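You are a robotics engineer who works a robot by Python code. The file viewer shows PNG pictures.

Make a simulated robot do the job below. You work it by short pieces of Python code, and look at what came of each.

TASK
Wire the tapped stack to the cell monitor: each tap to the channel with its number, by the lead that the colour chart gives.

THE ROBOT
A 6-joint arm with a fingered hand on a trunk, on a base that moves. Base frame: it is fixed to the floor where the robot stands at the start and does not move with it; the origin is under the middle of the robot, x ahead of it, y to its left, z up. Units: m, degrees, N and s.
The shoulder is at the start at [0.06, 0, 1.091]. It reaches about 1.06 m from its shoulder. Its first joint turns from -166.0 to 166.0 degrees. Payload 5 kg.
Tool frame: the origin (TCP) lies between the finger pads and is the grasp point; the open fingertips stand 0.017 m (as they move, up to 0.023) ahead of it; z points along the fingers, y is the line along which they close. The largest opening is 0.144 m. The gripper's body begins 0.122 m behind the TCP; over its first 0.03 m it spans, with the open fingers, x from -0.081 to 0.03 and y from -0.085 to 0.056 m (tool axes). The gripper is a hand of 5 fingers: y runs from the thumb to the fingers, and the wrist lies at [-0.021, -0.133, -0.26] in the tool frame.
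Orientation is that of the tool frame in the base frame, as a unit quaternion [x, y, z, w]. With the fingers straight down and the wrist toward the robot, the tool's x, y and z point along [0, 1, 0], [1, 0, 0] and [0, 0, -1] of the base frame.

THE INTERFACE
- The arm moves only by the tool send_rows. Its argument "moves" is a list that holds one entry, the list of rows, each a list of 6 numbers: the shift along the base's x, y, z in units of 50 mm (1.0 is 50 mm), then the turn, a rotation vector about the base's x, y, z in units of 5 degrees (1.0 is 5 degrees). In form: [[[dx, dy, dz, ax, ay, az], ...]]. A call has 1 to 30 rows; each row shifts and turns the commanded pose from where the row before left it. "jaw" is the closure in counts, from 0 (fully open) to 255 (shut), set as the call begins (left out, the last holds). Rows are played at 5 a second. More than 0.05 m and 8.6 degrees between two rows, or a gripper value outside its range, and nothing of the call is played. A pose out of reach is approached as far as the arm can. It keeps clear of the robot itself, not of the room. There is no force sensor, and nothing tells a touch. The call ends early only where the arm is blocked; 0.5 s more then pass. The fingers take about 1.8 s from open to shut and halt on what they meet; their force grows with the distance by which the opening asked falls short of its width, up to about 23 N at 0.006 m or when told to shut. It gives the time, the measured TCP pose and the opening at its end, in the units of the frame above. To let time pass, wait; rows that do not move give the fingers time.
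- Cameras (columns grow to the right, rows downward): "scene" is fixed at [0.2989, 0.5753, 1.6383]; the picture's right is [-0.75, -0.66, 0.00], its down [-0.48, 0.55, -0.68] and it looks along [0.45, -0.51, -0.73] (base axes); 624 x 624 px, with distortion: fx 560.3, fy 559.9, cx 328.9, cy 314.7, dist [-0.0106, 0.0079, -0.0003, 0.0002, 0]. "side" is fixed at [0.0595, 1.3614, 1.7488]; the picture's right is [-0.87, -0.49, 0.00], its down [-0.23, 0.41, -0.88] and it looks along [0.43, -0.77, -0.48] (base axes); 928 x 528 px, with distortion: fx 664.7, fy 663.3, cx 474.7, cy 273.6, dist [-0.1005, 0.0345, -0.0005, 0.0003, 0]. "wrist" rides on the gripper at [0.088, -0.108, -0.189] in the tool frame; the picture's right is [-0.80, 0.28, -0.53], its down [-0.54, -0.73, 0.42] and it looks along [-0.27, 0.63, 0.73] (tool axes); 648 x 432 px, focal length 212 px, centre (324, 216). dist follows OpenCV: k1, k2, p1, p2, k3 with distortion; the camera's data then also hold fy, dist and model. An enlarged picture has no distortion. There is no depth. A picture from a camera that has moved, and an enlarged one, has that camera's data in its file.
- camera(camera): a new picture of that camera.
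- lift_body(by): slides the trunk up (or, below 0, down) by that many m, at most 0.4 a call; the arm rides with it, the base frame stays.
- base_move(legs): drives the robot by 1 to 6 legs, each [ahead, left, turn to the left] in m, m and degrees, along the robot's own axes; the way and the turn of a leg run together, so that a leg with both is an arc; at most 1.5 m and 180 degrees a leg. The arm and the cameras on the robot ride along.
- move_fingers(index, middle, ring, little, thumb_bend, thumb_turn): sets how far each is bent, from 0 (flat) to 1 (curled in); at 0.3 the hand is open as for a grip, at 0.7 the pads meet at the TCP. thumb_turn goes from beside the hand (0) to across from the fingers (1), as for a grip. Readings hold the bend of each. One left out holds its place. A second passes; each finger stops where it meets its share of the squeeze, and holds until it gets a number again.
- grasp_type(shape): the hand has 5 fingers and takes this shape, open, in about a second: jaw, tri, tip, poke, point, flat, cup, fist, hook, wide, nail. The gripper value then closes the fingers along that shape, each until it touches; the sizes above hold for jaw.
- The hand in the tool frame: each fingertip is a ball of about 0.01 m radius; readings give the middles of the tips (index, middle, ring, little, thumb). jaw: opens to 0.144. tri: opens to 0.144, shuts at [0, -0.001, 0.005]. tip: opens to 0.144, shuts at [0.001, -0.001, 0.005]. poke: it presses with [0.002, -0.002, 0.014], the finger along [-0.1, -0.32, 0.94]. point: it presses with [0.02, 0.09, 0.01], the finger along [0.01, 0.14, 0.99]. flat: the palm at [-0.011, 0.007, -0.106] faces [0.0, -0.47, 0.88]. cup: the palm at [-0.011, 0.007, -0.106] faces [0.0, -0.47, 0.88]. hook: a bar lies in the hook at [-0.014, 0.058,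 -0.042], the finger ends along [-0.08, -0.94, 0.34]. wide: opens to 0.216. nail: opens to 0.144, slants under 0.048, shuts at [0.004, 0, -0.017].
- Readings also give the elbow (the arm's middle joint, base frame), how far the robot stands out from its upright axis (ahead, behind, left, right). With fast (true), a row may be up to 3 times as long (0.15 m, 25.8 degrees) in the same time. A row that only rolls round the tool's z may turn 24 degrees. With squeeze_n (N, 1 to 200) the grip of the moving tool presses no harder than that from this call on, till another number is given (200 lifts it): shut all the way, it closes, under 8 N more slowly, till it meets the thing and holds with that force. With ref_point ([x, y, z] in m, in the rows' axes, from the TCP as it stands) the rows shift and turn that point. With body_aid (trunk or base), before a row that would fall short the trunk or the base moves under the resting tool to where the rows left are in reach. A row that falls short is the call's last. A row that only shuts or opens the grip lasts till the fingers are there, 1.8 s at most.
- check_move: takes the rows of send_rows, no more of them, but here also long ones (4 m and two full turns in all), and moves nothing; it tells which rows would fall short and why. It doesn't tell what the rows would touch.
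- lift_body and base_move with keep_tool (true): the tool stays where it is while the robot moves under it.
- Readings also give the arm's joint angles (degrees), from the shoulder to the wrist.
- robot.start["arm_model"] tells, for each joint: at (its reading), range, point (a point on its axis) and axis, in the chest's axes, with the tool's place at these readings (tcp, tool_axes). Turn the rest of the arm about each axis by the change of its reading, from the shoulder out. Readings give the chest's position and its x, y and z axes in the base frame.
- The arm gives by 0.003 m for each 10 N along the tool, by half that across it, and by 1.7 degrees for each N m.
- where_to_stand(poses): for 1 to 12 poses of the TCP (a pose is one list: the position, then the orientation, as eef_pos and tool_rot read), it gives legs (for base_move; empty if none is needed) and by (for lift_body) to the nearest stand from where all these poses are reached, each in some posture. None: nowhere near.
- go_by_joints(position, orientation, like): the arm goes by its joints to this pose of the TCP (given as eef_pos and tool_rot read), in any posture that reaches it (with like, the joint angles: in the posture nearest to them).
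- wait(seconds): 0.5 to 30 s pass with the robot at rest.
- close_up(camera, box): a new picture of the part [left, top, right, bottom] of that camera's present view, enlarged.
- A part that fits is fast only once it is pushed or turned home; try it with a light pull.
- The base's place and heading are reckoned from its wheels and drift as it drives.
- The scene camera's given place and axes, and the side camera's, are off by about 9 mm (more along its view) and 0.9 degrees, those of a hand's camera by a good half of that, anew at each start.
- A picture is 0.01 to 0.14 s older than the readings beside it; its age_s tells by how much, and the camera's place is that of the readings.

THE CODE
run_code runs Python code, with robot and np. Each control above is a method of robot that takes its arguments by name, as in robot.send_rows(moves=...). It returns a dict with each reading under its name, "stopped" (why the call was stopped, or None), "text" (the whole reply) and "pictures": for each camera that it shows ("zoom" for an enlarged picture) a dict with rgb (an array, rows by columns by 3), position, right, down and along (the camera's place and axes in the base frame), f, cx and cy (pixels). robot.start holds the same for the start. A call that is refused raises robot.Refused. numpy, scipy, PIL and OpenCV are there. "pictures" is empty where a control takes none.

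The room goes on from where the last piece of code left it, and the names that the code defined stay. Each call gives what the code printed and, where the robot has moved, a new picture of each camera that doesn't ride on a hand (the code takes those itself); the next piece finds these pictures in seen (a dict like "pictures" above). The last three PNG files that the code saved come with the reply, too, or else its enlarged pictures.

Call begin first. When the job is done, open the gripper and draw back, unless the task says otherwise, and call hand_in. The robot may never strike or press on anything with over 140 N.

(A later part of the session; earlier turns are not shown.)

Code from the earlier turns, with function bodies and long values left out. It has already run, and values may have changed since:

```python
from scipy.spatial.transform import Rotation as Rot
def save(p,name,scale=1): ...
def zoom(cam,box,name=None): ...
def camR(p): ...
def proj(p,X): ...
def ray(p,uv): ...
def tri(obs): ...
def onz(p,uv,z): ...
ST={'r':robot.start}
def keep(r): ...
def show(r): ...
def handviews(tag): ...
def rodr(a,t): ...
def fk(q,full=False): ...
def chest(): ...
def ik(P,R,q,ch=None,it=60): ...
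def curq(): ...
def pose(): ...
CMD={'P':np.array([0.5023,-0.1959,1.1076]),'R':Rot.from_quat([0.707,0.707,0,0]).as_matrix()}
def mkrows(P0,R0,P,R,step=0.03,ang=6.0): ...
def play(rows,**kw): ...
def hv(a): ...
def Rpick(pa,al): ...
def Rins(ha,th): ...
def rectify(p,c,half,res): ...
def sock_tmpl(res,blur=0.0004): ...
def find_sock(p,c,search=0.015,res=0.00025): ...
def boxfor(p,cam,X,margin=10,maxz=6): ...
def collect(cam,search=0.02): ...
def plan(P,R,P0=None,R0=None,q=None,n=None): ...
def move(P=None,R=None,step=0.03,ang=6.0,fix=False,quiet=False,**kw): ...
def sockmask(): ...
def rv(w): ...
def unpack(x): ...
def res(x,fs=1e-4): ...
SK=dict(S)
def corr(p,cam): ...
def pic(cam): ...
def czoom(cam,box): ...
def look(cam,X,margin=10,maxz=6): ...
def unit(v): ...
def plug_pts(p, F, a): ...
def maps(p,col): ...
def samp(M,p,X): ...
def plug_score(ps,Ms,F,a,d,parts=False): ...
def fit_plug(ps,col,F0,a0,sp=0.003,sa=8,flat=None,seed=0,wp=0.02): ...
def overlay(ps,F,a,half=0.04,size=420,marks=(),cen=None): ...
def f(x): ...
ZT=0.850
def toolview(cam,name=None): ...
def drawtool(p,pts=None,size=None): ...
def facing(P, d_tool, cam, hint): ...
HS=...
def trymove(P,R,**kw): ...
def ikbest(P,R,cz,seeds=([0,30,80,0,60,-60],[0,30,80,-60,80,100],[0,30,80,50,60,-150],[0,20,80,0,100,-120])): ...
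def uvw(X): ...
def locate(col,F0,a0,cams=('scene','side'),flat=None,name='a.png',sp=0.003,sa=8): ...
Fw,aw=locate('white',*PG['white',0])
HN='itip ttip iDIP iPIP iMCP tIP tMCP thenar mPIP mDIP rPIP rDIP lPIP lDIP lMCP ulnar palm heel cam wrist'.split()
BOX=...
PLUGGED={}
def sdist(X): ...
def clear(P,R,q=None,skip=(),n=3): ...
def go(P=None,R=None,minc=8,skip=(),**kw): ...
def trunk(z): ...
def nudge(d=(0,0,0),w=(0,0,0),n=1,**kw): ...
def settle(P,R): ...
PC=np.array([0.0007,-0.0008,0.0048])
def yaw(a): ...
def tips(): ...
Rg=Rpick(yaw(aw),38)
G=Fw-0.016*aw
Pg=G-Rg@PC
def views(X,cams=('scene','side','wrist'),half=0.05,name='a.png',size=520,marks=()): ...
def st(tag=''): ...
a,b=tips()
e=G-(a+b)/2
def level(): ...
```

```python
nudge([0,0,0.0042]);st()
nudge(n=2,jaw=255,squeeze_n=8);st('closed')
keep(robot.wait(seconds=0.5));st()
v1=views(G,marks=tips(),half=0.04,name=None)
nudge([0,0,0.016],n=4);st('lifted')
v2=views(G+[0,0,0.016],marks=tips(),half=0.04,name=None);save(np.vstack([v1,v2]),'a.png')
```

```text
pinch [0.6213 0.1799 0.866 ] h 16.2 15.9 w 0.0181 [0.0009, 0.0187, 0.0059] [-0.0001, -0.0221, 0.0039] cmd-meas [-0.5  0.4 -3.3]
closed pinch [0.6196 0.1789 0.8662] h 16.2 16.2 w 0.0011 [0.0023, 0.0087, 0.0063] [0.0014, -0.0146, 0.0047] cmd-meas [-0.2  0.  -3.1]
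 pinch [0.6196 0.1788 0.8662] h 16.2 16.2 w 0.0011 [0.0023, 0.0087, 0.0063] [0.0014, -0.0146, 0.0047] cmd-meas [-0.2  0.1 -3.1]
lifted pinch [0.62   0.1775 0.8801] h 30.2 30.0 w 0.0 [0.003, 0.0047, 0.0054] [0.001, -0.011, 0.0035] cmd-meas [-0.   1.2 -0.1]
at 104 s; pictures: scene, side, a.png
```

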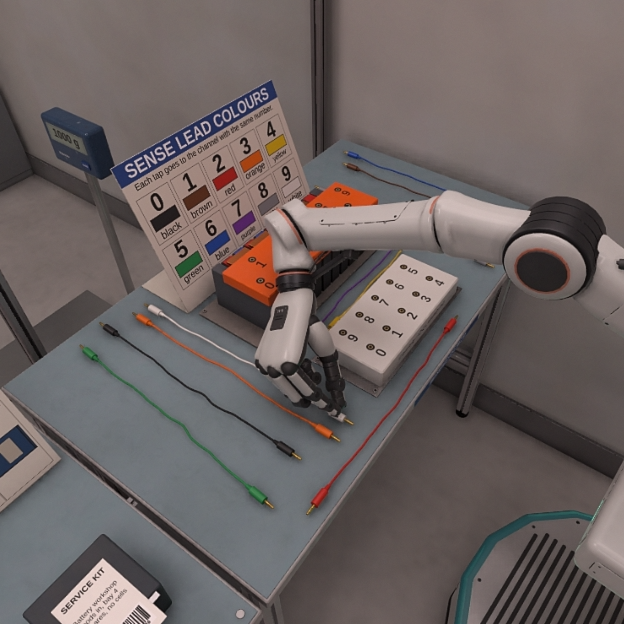

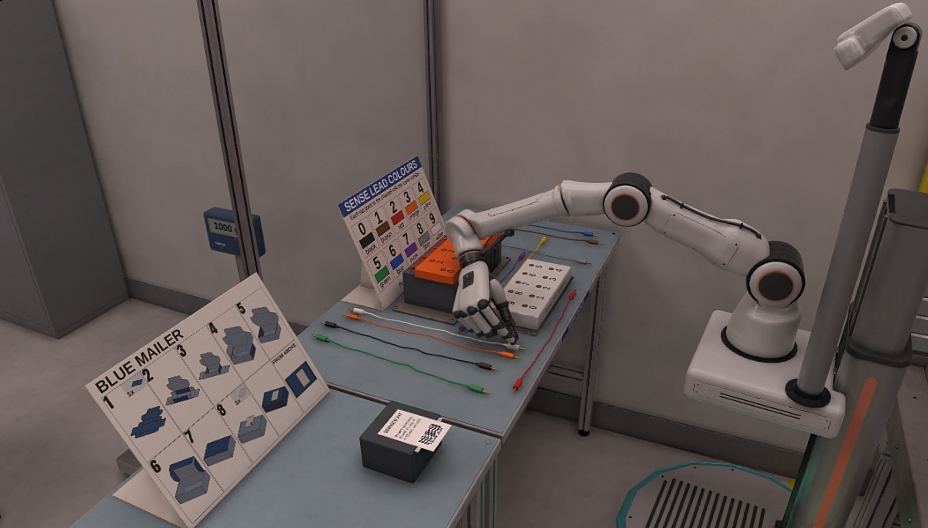

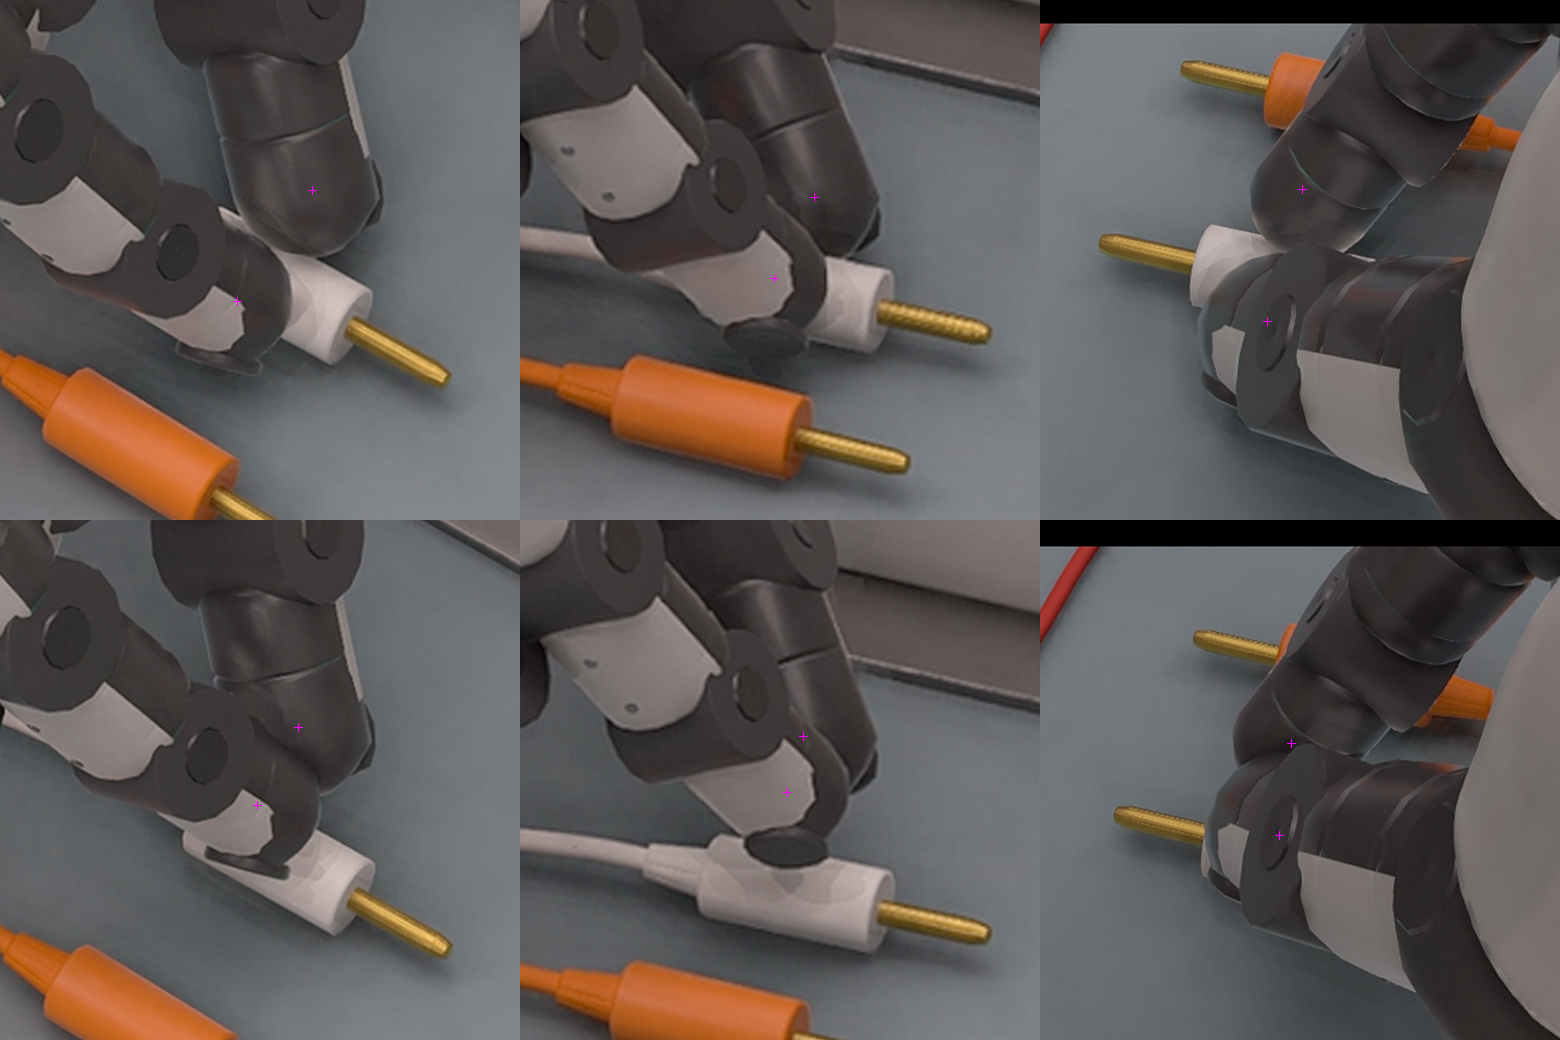

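```python
nudge([0,0,0.06],n=3,jaw=220)
keep(robot.grasp_type(shape='nail'));nudge(n=3,jaw=215,squeeze_n=200);st()
print(CMD['P'],pose()[0])
a,b=tips();views((a+b)/2,marks=tips(),half=0.04,name='b.png');
Fw,aw=locate('white',Fw,aw)
```

```text
pinch [0.6309 0.1831 0.9593] h 109.8 108.8 w 0.023 [0.0041, 0.0215, -0.0163] [0.002, -0.0231, -0.0185] cmd-meas [ 1.3 -1.2 -1.3]
[0.6239 0.1823 0.9424] [0.6226 0.1835 0.9437]
white F [0.6052 0.1762 0.8568] yaw -172.8 elev -0.1 [(1.09, 0.74), (0.94, 0.48)]
at 109 s; pictures: scene, side, b.png, a.png
```

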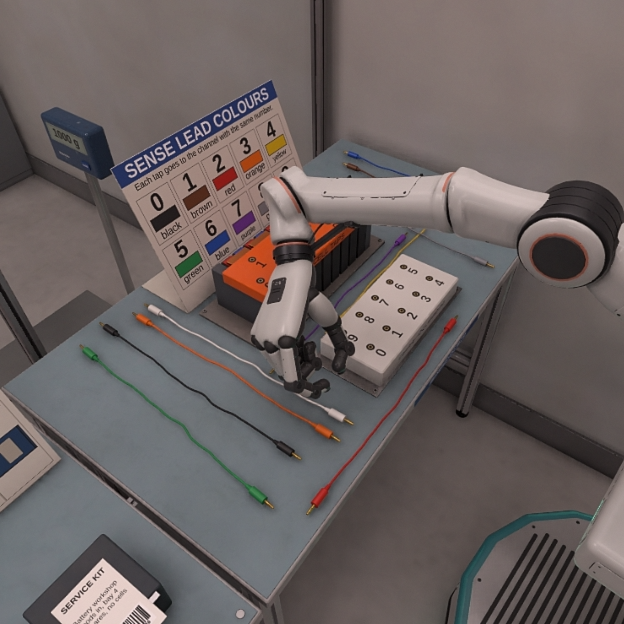

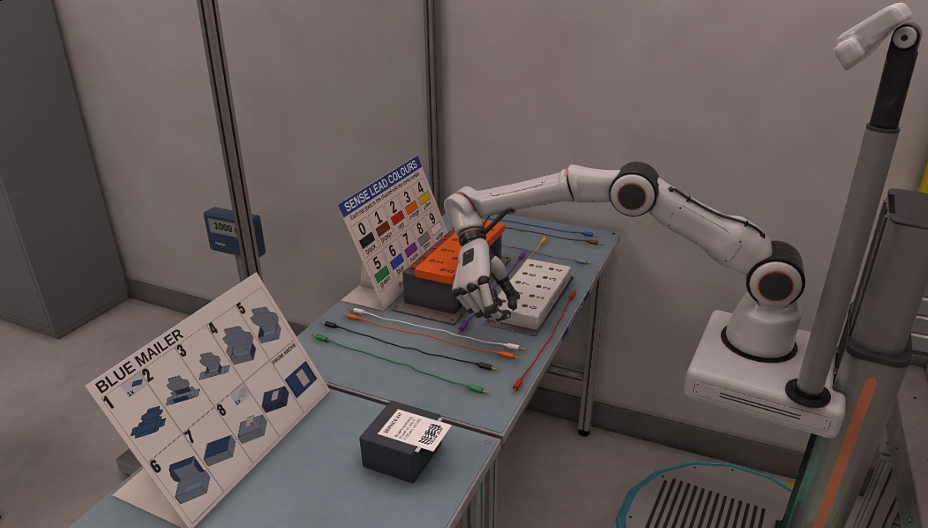

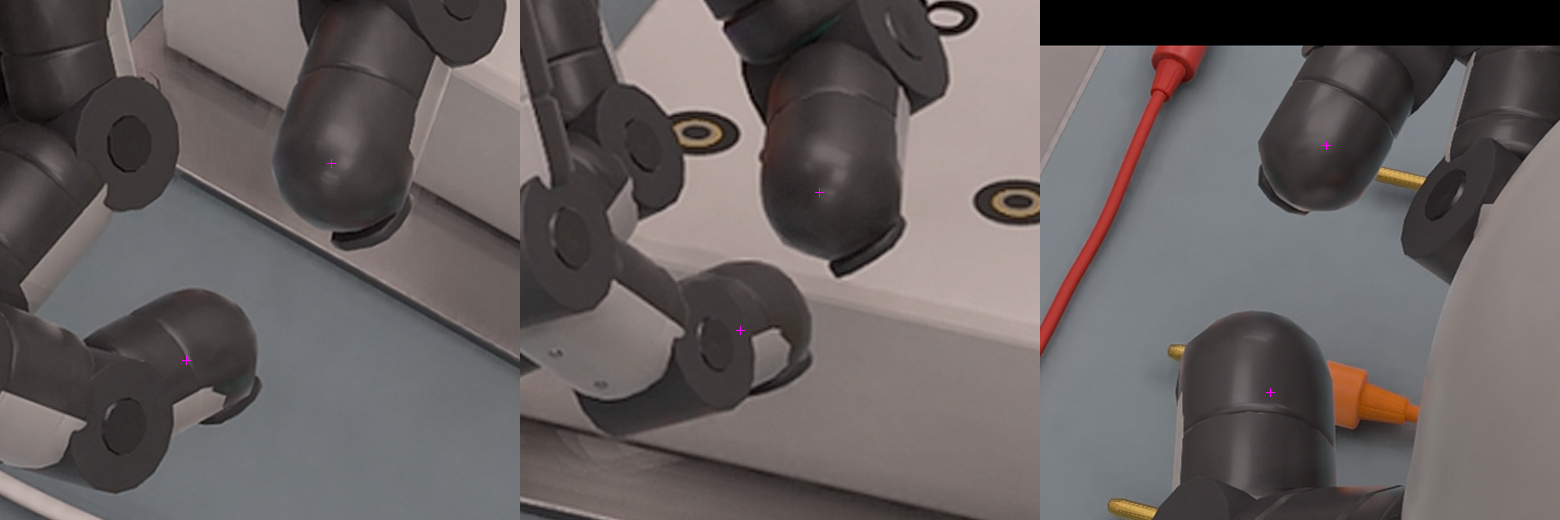

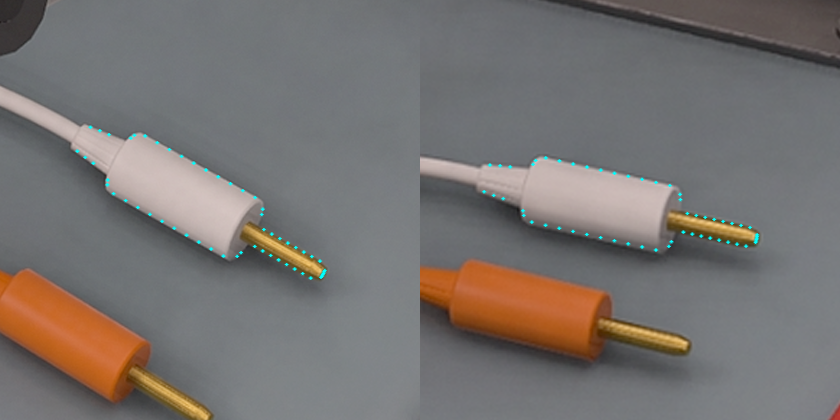

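```python
HS_TIP=HS.copy();HS_NAIL=HS.copy()
HS_NAIL[:8]=[[0.004,0.021,-0.016,.0115],[0.002,-0.023,-0.018,.0115],[0.005,0.04,-0.028,.012],[0.007,0.06,-0.05,.013],[0.012,0.043,-0.11,.016],[0.002,-0.053,-0.019,.014],[0.005,-0.066,-0.057,.017],[0.008,-0.052,-0.095,.026]]
HS=HS_NAIL;PCN=np.array([0.003,-0.0008,-0.0172])
Fg,ag=locate('green',np.array([0.6053,0.3612,0.8566]),np.array([-1,-0.02,0]))
for al in (25,30,35):
    Rg=Rpick(yaw(ag),al);G=Fg-0.018*ag;G[2]=ZT+0.013;Pg=G-Rg@PCN;print(al,clear(Pg,Rg,n=7))
Rg=Rpick(yaw(ag),30);Pg=G-Rg@PCN
go([0.62,0.36,0.95],Rg);go(Pg+[0,0,0.015],Rg)
def pinch(): a,b=tips();return (a+b)/2
def st(tag=''):
    r=ST['r'];a,b=tips();P,R=pose()
    print(tag,'pinch',((a+b)/2).round(4),'h %.1f %.1f'%((a[2]-ZT)*1e3,(b[2]-ZT)*1e3),'w',r['gripper_width'],r['fingertips'][0],r['fingertips'][4],'cmd-meas',((CMD['P']-P)*1e3).round(1),np.degrees(Rot.from_matrix(CMD['R']@R.T).as_rotvec()).round(1))
st();e=G+[0,0,0.008]-pinch();nudge(e,n=2);st()
for i in range(6):
    nudge([0,0,-0.0015]);st()
views(G,marks=tips(),half=0.05);
```

```text
green F [0.6041 0.3611 0.8566] yaw -178.6 elev -0.1 [(1.09, 0.97), (0.99, 0.81)]
25 [(0, 'tIP', 'table'), (1, 'itip', 'table'), (2, 'ttip', 'table'), (10, 'rPIP', 'table'), (12, 'iDIP', 'table'), (14, 'mPIP', 'table'), (18, 'rDIP', 'table')]
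30 [(0, 'tIP', 'table'), (1, 'itip', 'table'), (2, 'ttip', 'table'), (6, 'rPIP', 'table'), (11, 'iDIP', 'table'), (12, 'mPIP', 'table'), (12, 'lPIP', 'table')]
35 [(0, 'tIP', 'table'), (1, 'itip', 'table'), (1, 'rPIP', 'table'), (2, 'ttip', 'table'), (5, 'lPIP', 'table'), (8, 'lDIP', 'table'), (9, 'rDIP', 'table')]
 pinch [0.6206 0.3599 0.8789] h 28.4 29.4 w 0.0222 [0.0041, 0.0215, -0.0163] [0.002, -0.0231, -0.0185] cmd-meas [ 1.6  1.7 -0.7] [ 0.1 -0.1  0. ]
 pinch [0.6255 0.3614 0.871 ] h 20.5 21.5 w 0.0222 [0.0041, 0.0215, -0.0163] [0.002, -0.0231, -0.0185] cmd-meas [-1.8  1.9 -0.7] [ 0.2 -0.1  0. ]
 pinch [0.6215 0.3623 0.8689] h 18.4 19.4 w 0.0222 [0.0041, 0.0215, -0.0163] [0.002, -0.0231, -0.0185] cmd-meas [ 2.2  1.  -0.1] [ 0.2 -0.   0. ]
 pinch [0.6224 0.3627 0.868 ] h 17.6 18.4 w 0.0222 [0.0041, 0.0215, -0.0163] [0.002, -0.0231, -0.0185] cmd-meas [ 1.3  0.5 -0.7] [ 0.  -0.   0.1]
 pinch [0.6224 0.3617 0.8666] h 16.2 17.0 w 0.0222 [0.0041, 0.0215, -0.0163] [0.002, -0.0231, -0.0185] cmd-meas [ 1.3  1.5 -0.8] [ 0.  -0.   0.1]
 pinch [0.6225 0.3626 0.865 ] h 14.6 15.4 w 0.0222 [0.0041, 0.0215, -0.0163] [0.002, -0.0231, -0.0185] cmd-meas [ 1.2  0.6 -0.7] [ 0.  -0.   0.1]
 pinch [0.6234 0.3619 0.8626] h 12.2 13.0 w 0.0222 [0.0041, 0.0215, -0.0163] [0.002, -0.0231, -0.0185] cmd-meas [0.3 1.3 0.2] [ 0.  -0.   0.1]
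 pinch [0.624  0.3627 0.8621] h 11.7 12.5 w 0.0222 [0.0041, 0.0215, -0.0163] [0.002, -0.0231, -0.0185] cmd-meas [-0.3  0.5 -0.8] [ 0.  -0.   0.1]
at 116 s; pictures: scene, side, a.png
```

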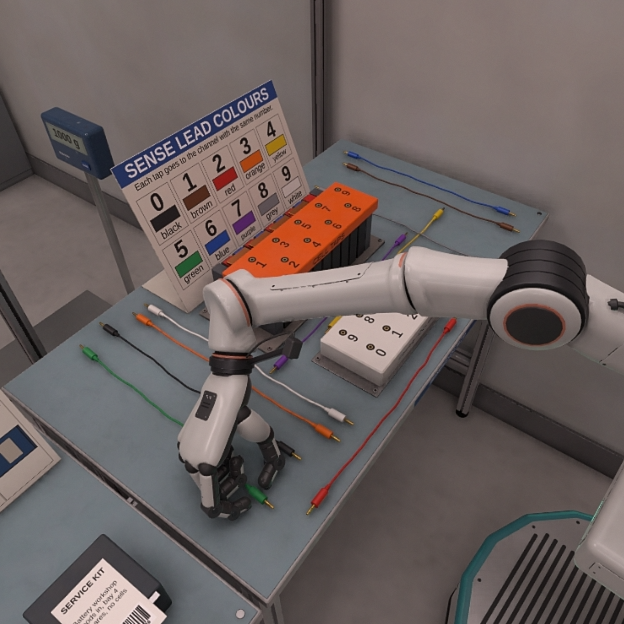

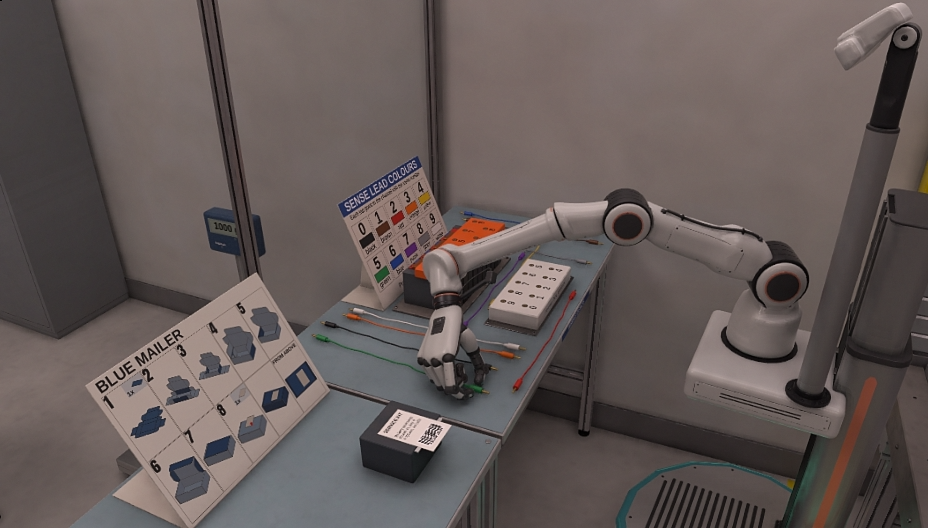

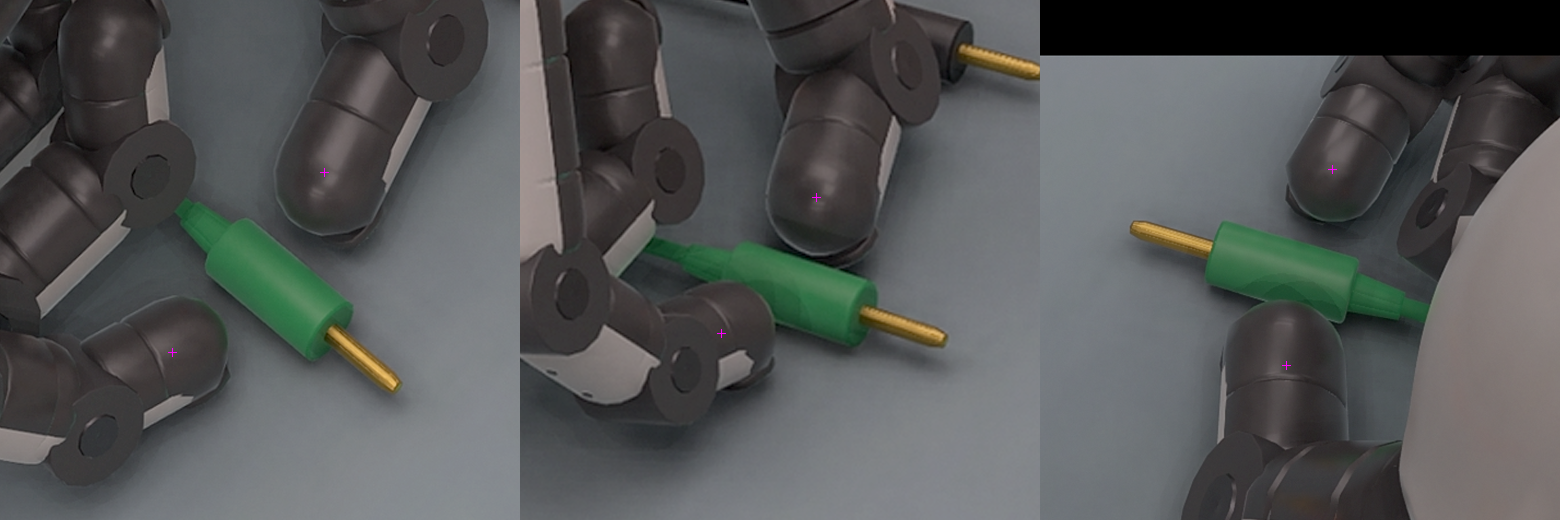

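```python
for i in range(3):
    nudge([0,0,-0.001]);st()
nudge(n=1,jaw=255,squeeze_n=5);st('closed')
v1=views(G,marks=tips(),half=0.04,name=None)
nudge([0,0,0.024],n=3);st('lifted')
v2=views(G+[0,0,0.024],marks=tips(),half=0.04,name=None);save(np.vstack([v1,v2]),'a.png')
```

```text
pinch [0.6242 0.363  0.8621] h 11.7 12.5 w 0.0222 [0.0041, 0.0215, -0.0163] [0.002, -0.0231, -0.0185] cmd-meas [-0.5  0.2 -1.8] [ 0.  -0.   0.1]
 pinch [0.6235 0.3632 0.862 ] h 11.4 12.6 w 0.0223 [0.0041, 0.0215, -0.0163] [0.0032, -0.0224, -0.0182] cmd-meas [-0.4  0.4 -2.5] [ 0.  -0.   0.1]
 pinch [0.6235 0.3633 0.8621] h 11.5 12.7 w 0.0224 [0.0041, 0.0215, -0.0163] [0.0032, -0.0224, -0.0182] cmd-meas [-0.4  0.3 -3.6] [ 0.  -0.   0.1]
closed pinch [0.6222 0.3608 0.8619] h 11.0 12.8 w 0.0119 [0.004, 0.0139, -0.0164] [0.0042, -0.0179, -0.0182] cmd-meas [ 0.5  1.3 -3.1] [0.3 0.2 0.1]
lifted pinch [0.6229 0.3591 0.8827] h 32.2 33.3 w 0.0059 [0.0043, 0.0114, -0.0154] [0.0025, -0.017, -0.0177] cmd-meas [ 0.1  2.2 -1. ] [0.1 0.1 0.2]
at 119 s; pictures: scene, side, a.png
```

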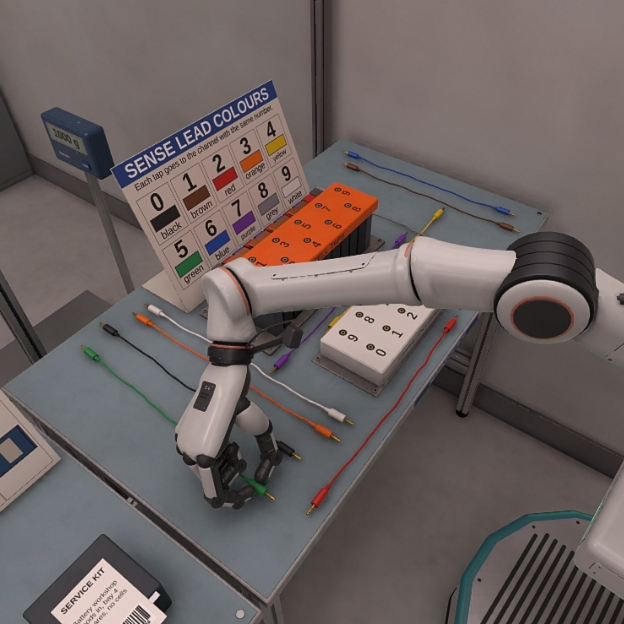

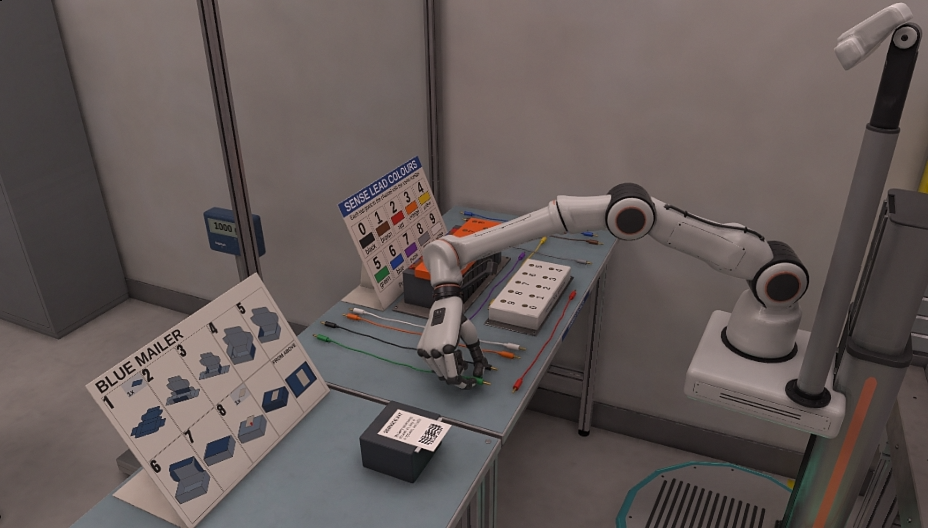

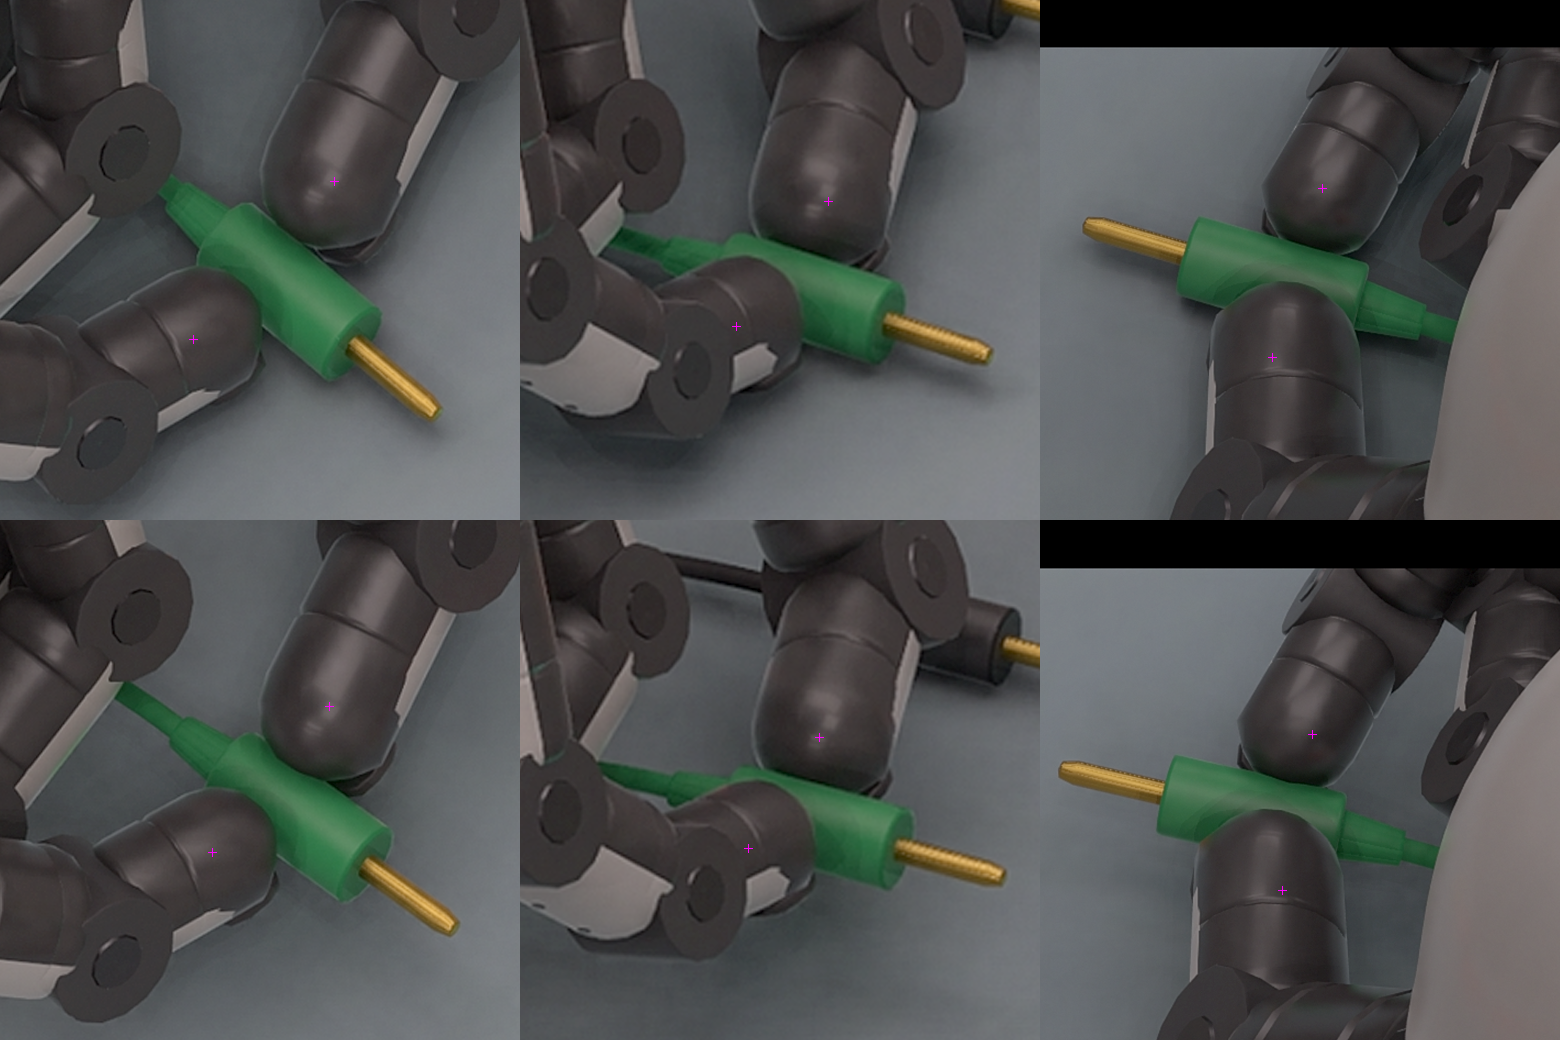

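```python
HELD={}
def inhand(col,cams=('scene','side','wrist'),name='a.png',sp=0.003,sa=8,ret=False):
    P,R=pose();F0=P+R@HELD['F'];a0=R@HELD['a'];ps=[look(c,[F0+0.02*a0,F0-0.04*a0],12) for c in cams]
    F,a,sc=fit_plug(ps,col,F0,a0,sp,sa);im=overlay(ps,F,a)
    if name: save(im,name)
    HELD['F']=R.T@(F-P);HELD['a']=R.T@a;HELD['im']=im;f=np.array(ST['r']['fingertips']);c=(f[0]+f[4])/2;d=c-HELD['F'];s=d@HELD['a']
    print('inhand F',(HELD['F']*1e3).round(1),'theta %.1f side %.1f'%(np.degrees(np.arctan2(HELD['a'][0],HELD['a'][2])),np.degrees(np.arcsin(HELD['a'][1]))),'grip at %.1f off'%(s*1e3),((d-s*HELD['a'])*1e3).round(1),'w',ST['r']['gripper_width'],sc)
    return F,a
P,R=pose();HELD['F']=R.T@(Fg+[0,-0.002,0.021]-P);HELD['a']=R.T@ag
ims=[]
inhand('green');ims.append(HELD['im'])
keep(robot.wait(seconds=3));inhand('green')
for sq in (9,14):
    nudge(n=5,jaw=255,squeeze_n=sq);inhand('green');ims.append(HELD['im'])
keep(robot.wait(seconds=3));inhand('green')
save(np.vstack(ims),'a.png')
```

```text
inhand F [17.6 -3.7 -2.6] theta 59.7 side -3.6 grip at -19.3 off [ 2.4 -0.3 -4.2] w 0.0059 [(1.03, 0.54), (0.73, 0.49), (0.86, 0.43)]
inhand F [18.  -4.3 -3.8] theta 60.3 side -2.8 grip at -18.4 off [ 2.   0.5 -3.5] w 0.0059 [(1.09, 0.63), (0.96, 0.58), (1.02, 0.66)]
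inhand F [18.5 -4.5 -3.9] theta 60.6 side -2.5 grip at -18.4 off [ 2.   0.5 -3.5] w 0.0055 [(1.08, 0.61), (0.99, 0.58), (1.07, 0.64)]
inhand F [18.6 -4.6 -3.6] theta 60.7 side -3.1 grip at -18.6 off [ 2.   0.7 -3.5] w 0.0043 [(1.09, 0.59), (0.98, 0.56), (1.07, 0.62)]
inhand F [18.5 -4.6 -3.6] theta 60.8 side -3.1 grip at -18.5 off [ 2.   0.7 -3.5] w 0.0043 [(1.09, 0.59), (0.98, 0.57), (1.06, 0.65)]
at 128 s; pictures: scene, side, a.png
```

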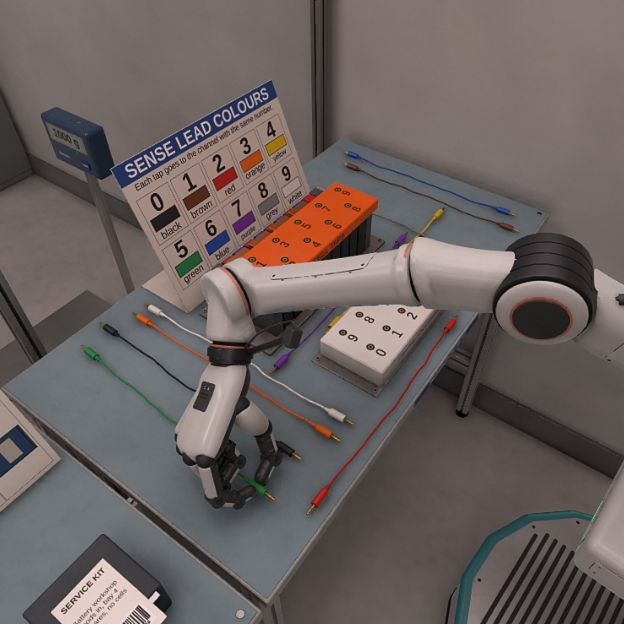

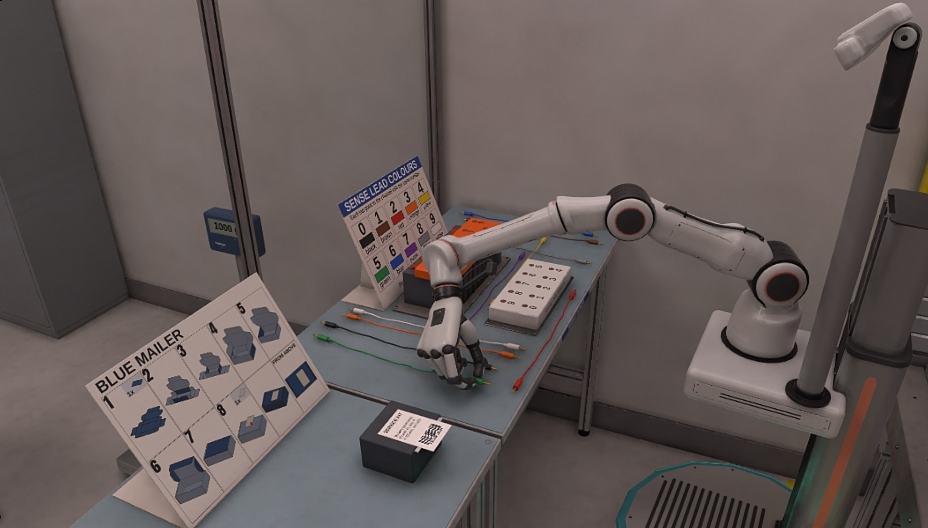

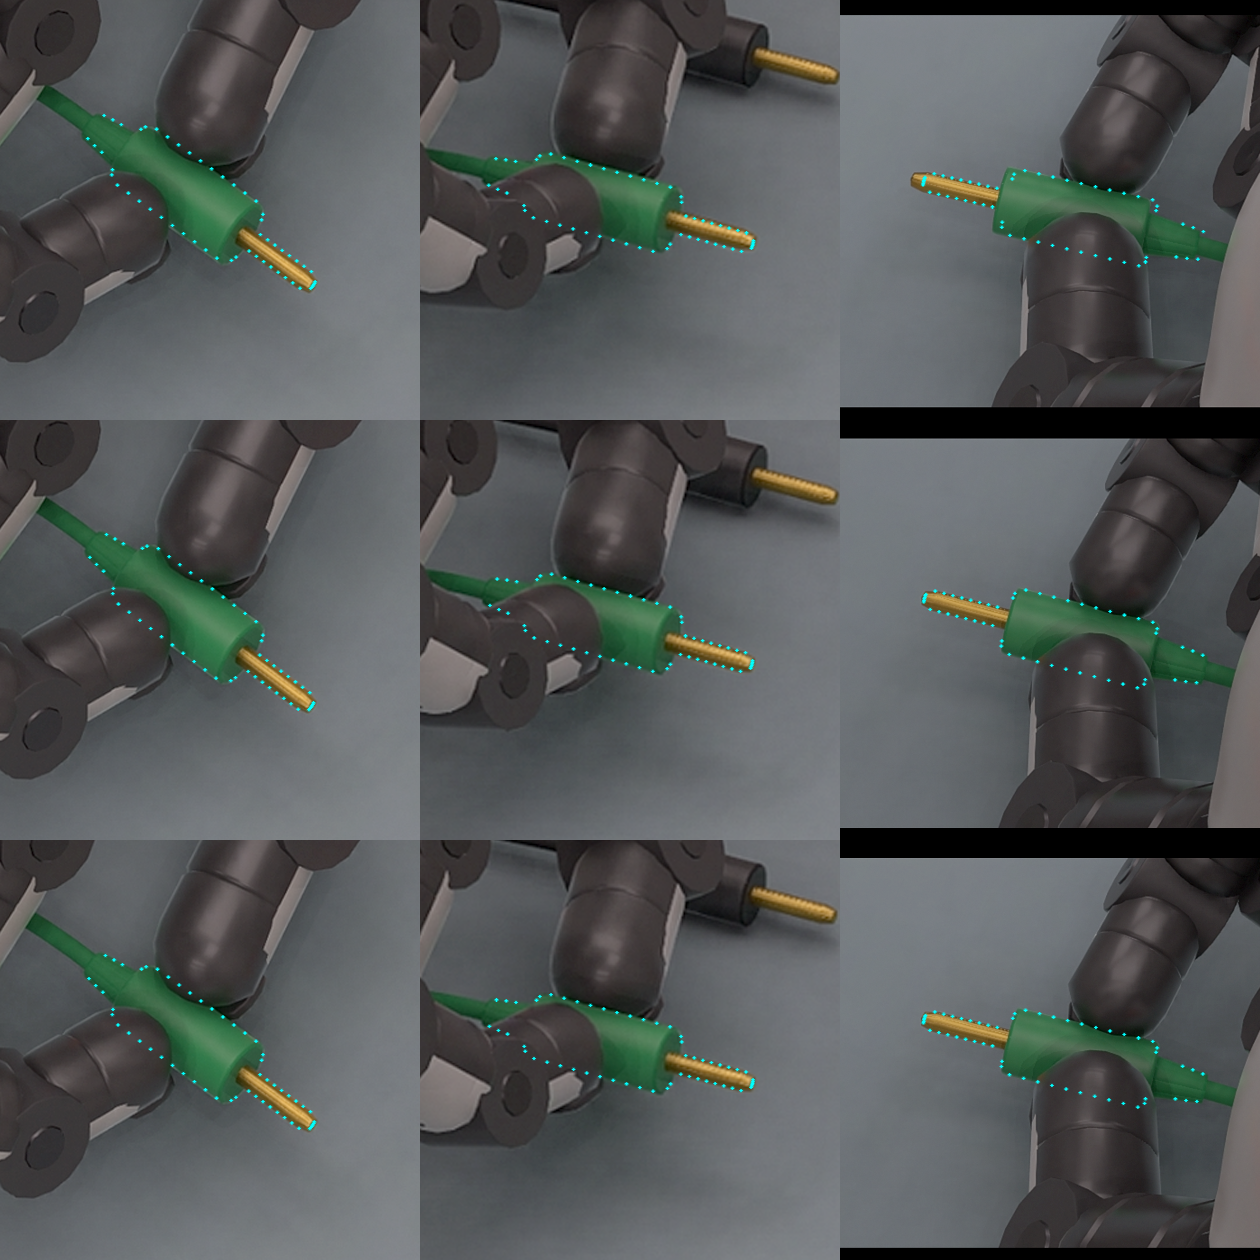

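```python
go([0.66,0.34,0.97],Rpick(175,10));trunk(0.9)
go([0.72,0.28,1.02],Rins(-10,20));r=go([0.76,0.26,1.02],Rins(-15,60));print(r['joint angles']);keep(robot.wait(seconds=1))
inhand('green')
views([0.85,0.3,0.95],half=0.25,name='b.png',size=600);
```

```text
[-28.6, 5.6, 0.0, 101.3, -24.5, 7.6, -49.4]
inhand F [19.2 -4.9 -2.4] theta 60.5 side 1.0 grip at -19.7 off [ 2.3  2.5 -4.1] w 0.0024 [(0.01, 0.01), (0.18, 0.01), (1.03, 0.29)]
at 137 s; pictures: scene, side, a.png, b.png
```

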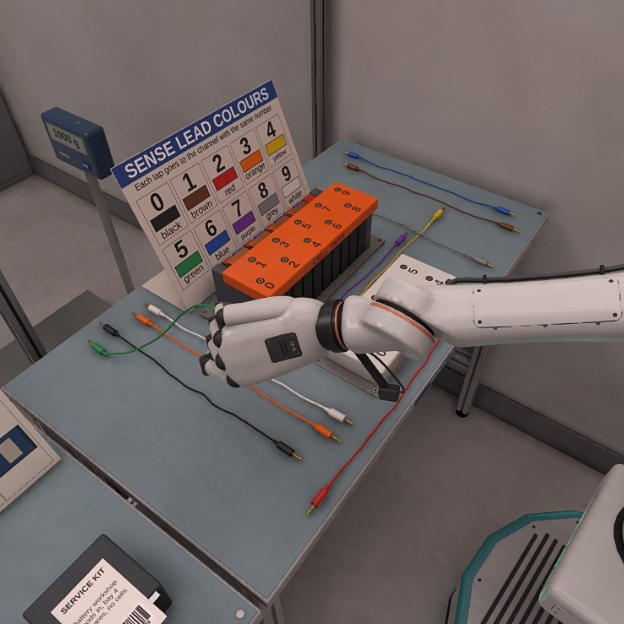

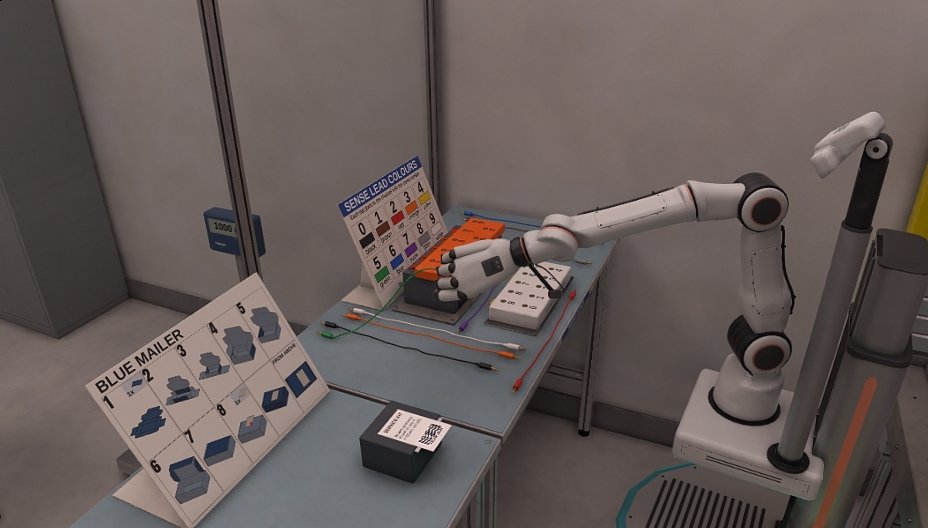

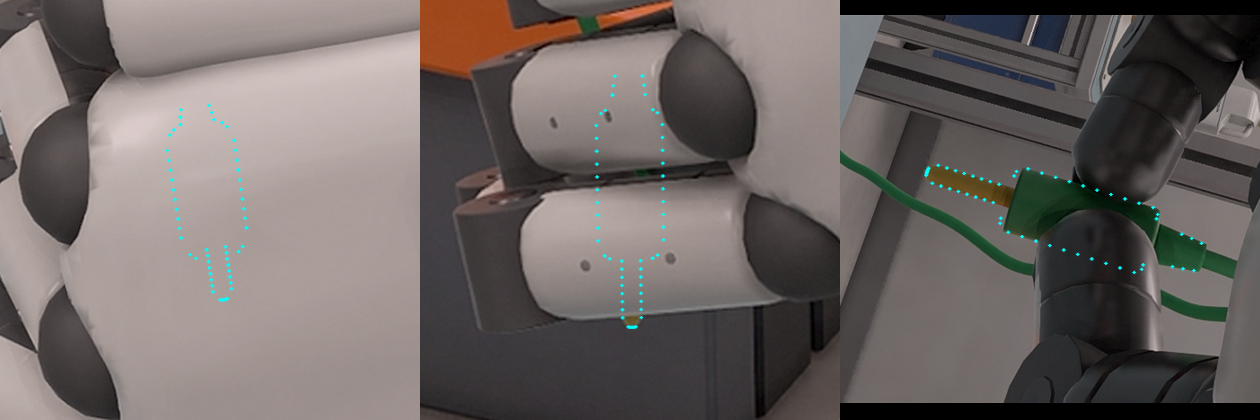

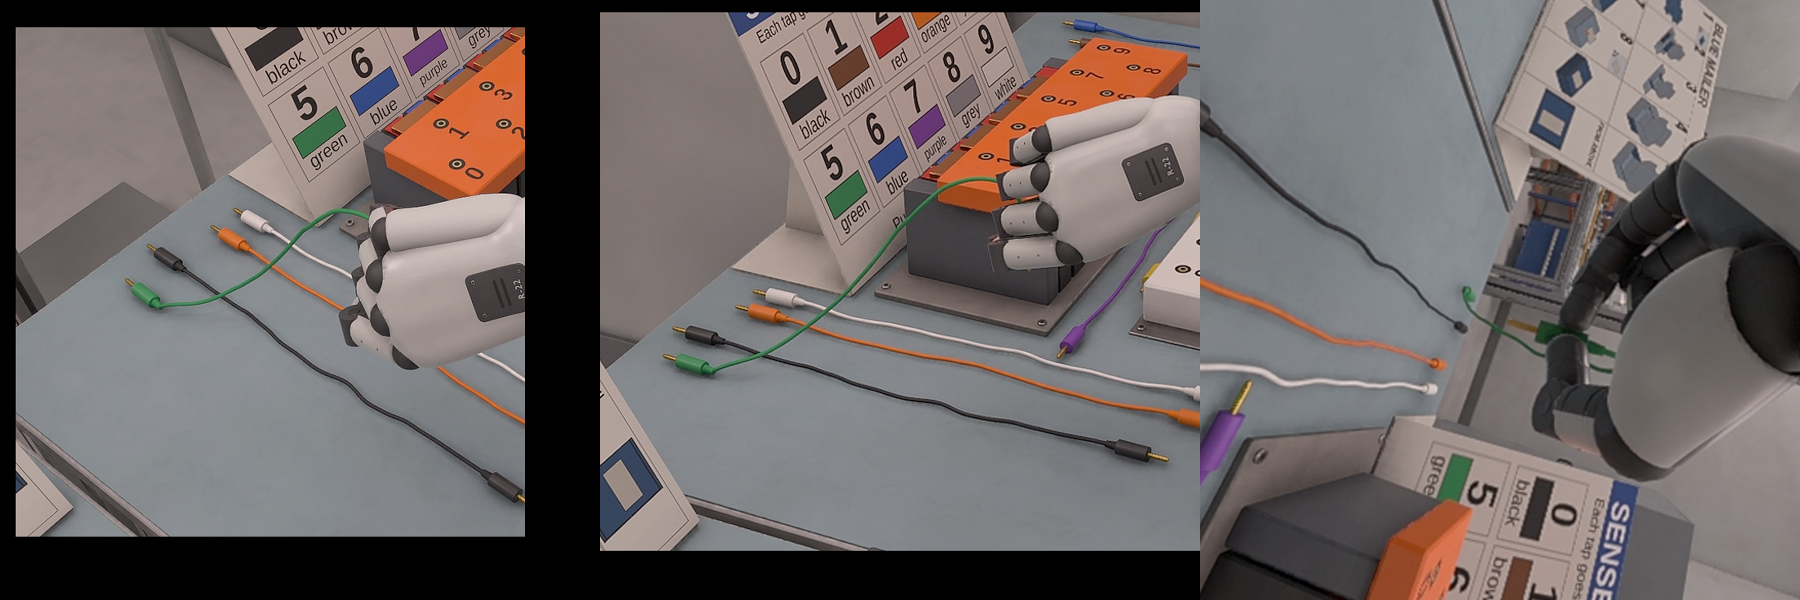

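```python
nudge(n=2,jaw=255,squeeze_n=8);print(ST['r']['gripper_width'])
go([0.70,0.32,0.98],Rins(-10,20));print(ST['r']['gripper_width'])
r=go([0.66,0.36,0.92],Rpick(165,20));keep(robot.wait(seconds=0.5));print(r['joint angles']);st()
inhand('green');
views(pinch(),half=0.035,name='b.png',size=600);
```

```text
0.0034
0.0034
[-21.2, 41.7, 0.0, 51.2, 12.5, 94.9, -80.4]
 pinch [0.6623 0.3573 0.9353] h 83.9 86.7 w 0.0041 [0.0053, 0.0105, -0.0155] [0.0042, -0.0159, -0.0189] cmd-meas [-1.8 -0.3  2.5] [ 0.   0.5 -0.1]
inhand F [19.4 -2.8 -2.9] theta 64.8 side -1.9 grip at -19.3 off [ 2.9 -0.6 -6.1] w 0.0041 [(1.05, 0.58), (0.9, 0.49), (1.03, 0.46)]
at 142 s; pictures: scene, side, a.png, b.png
```

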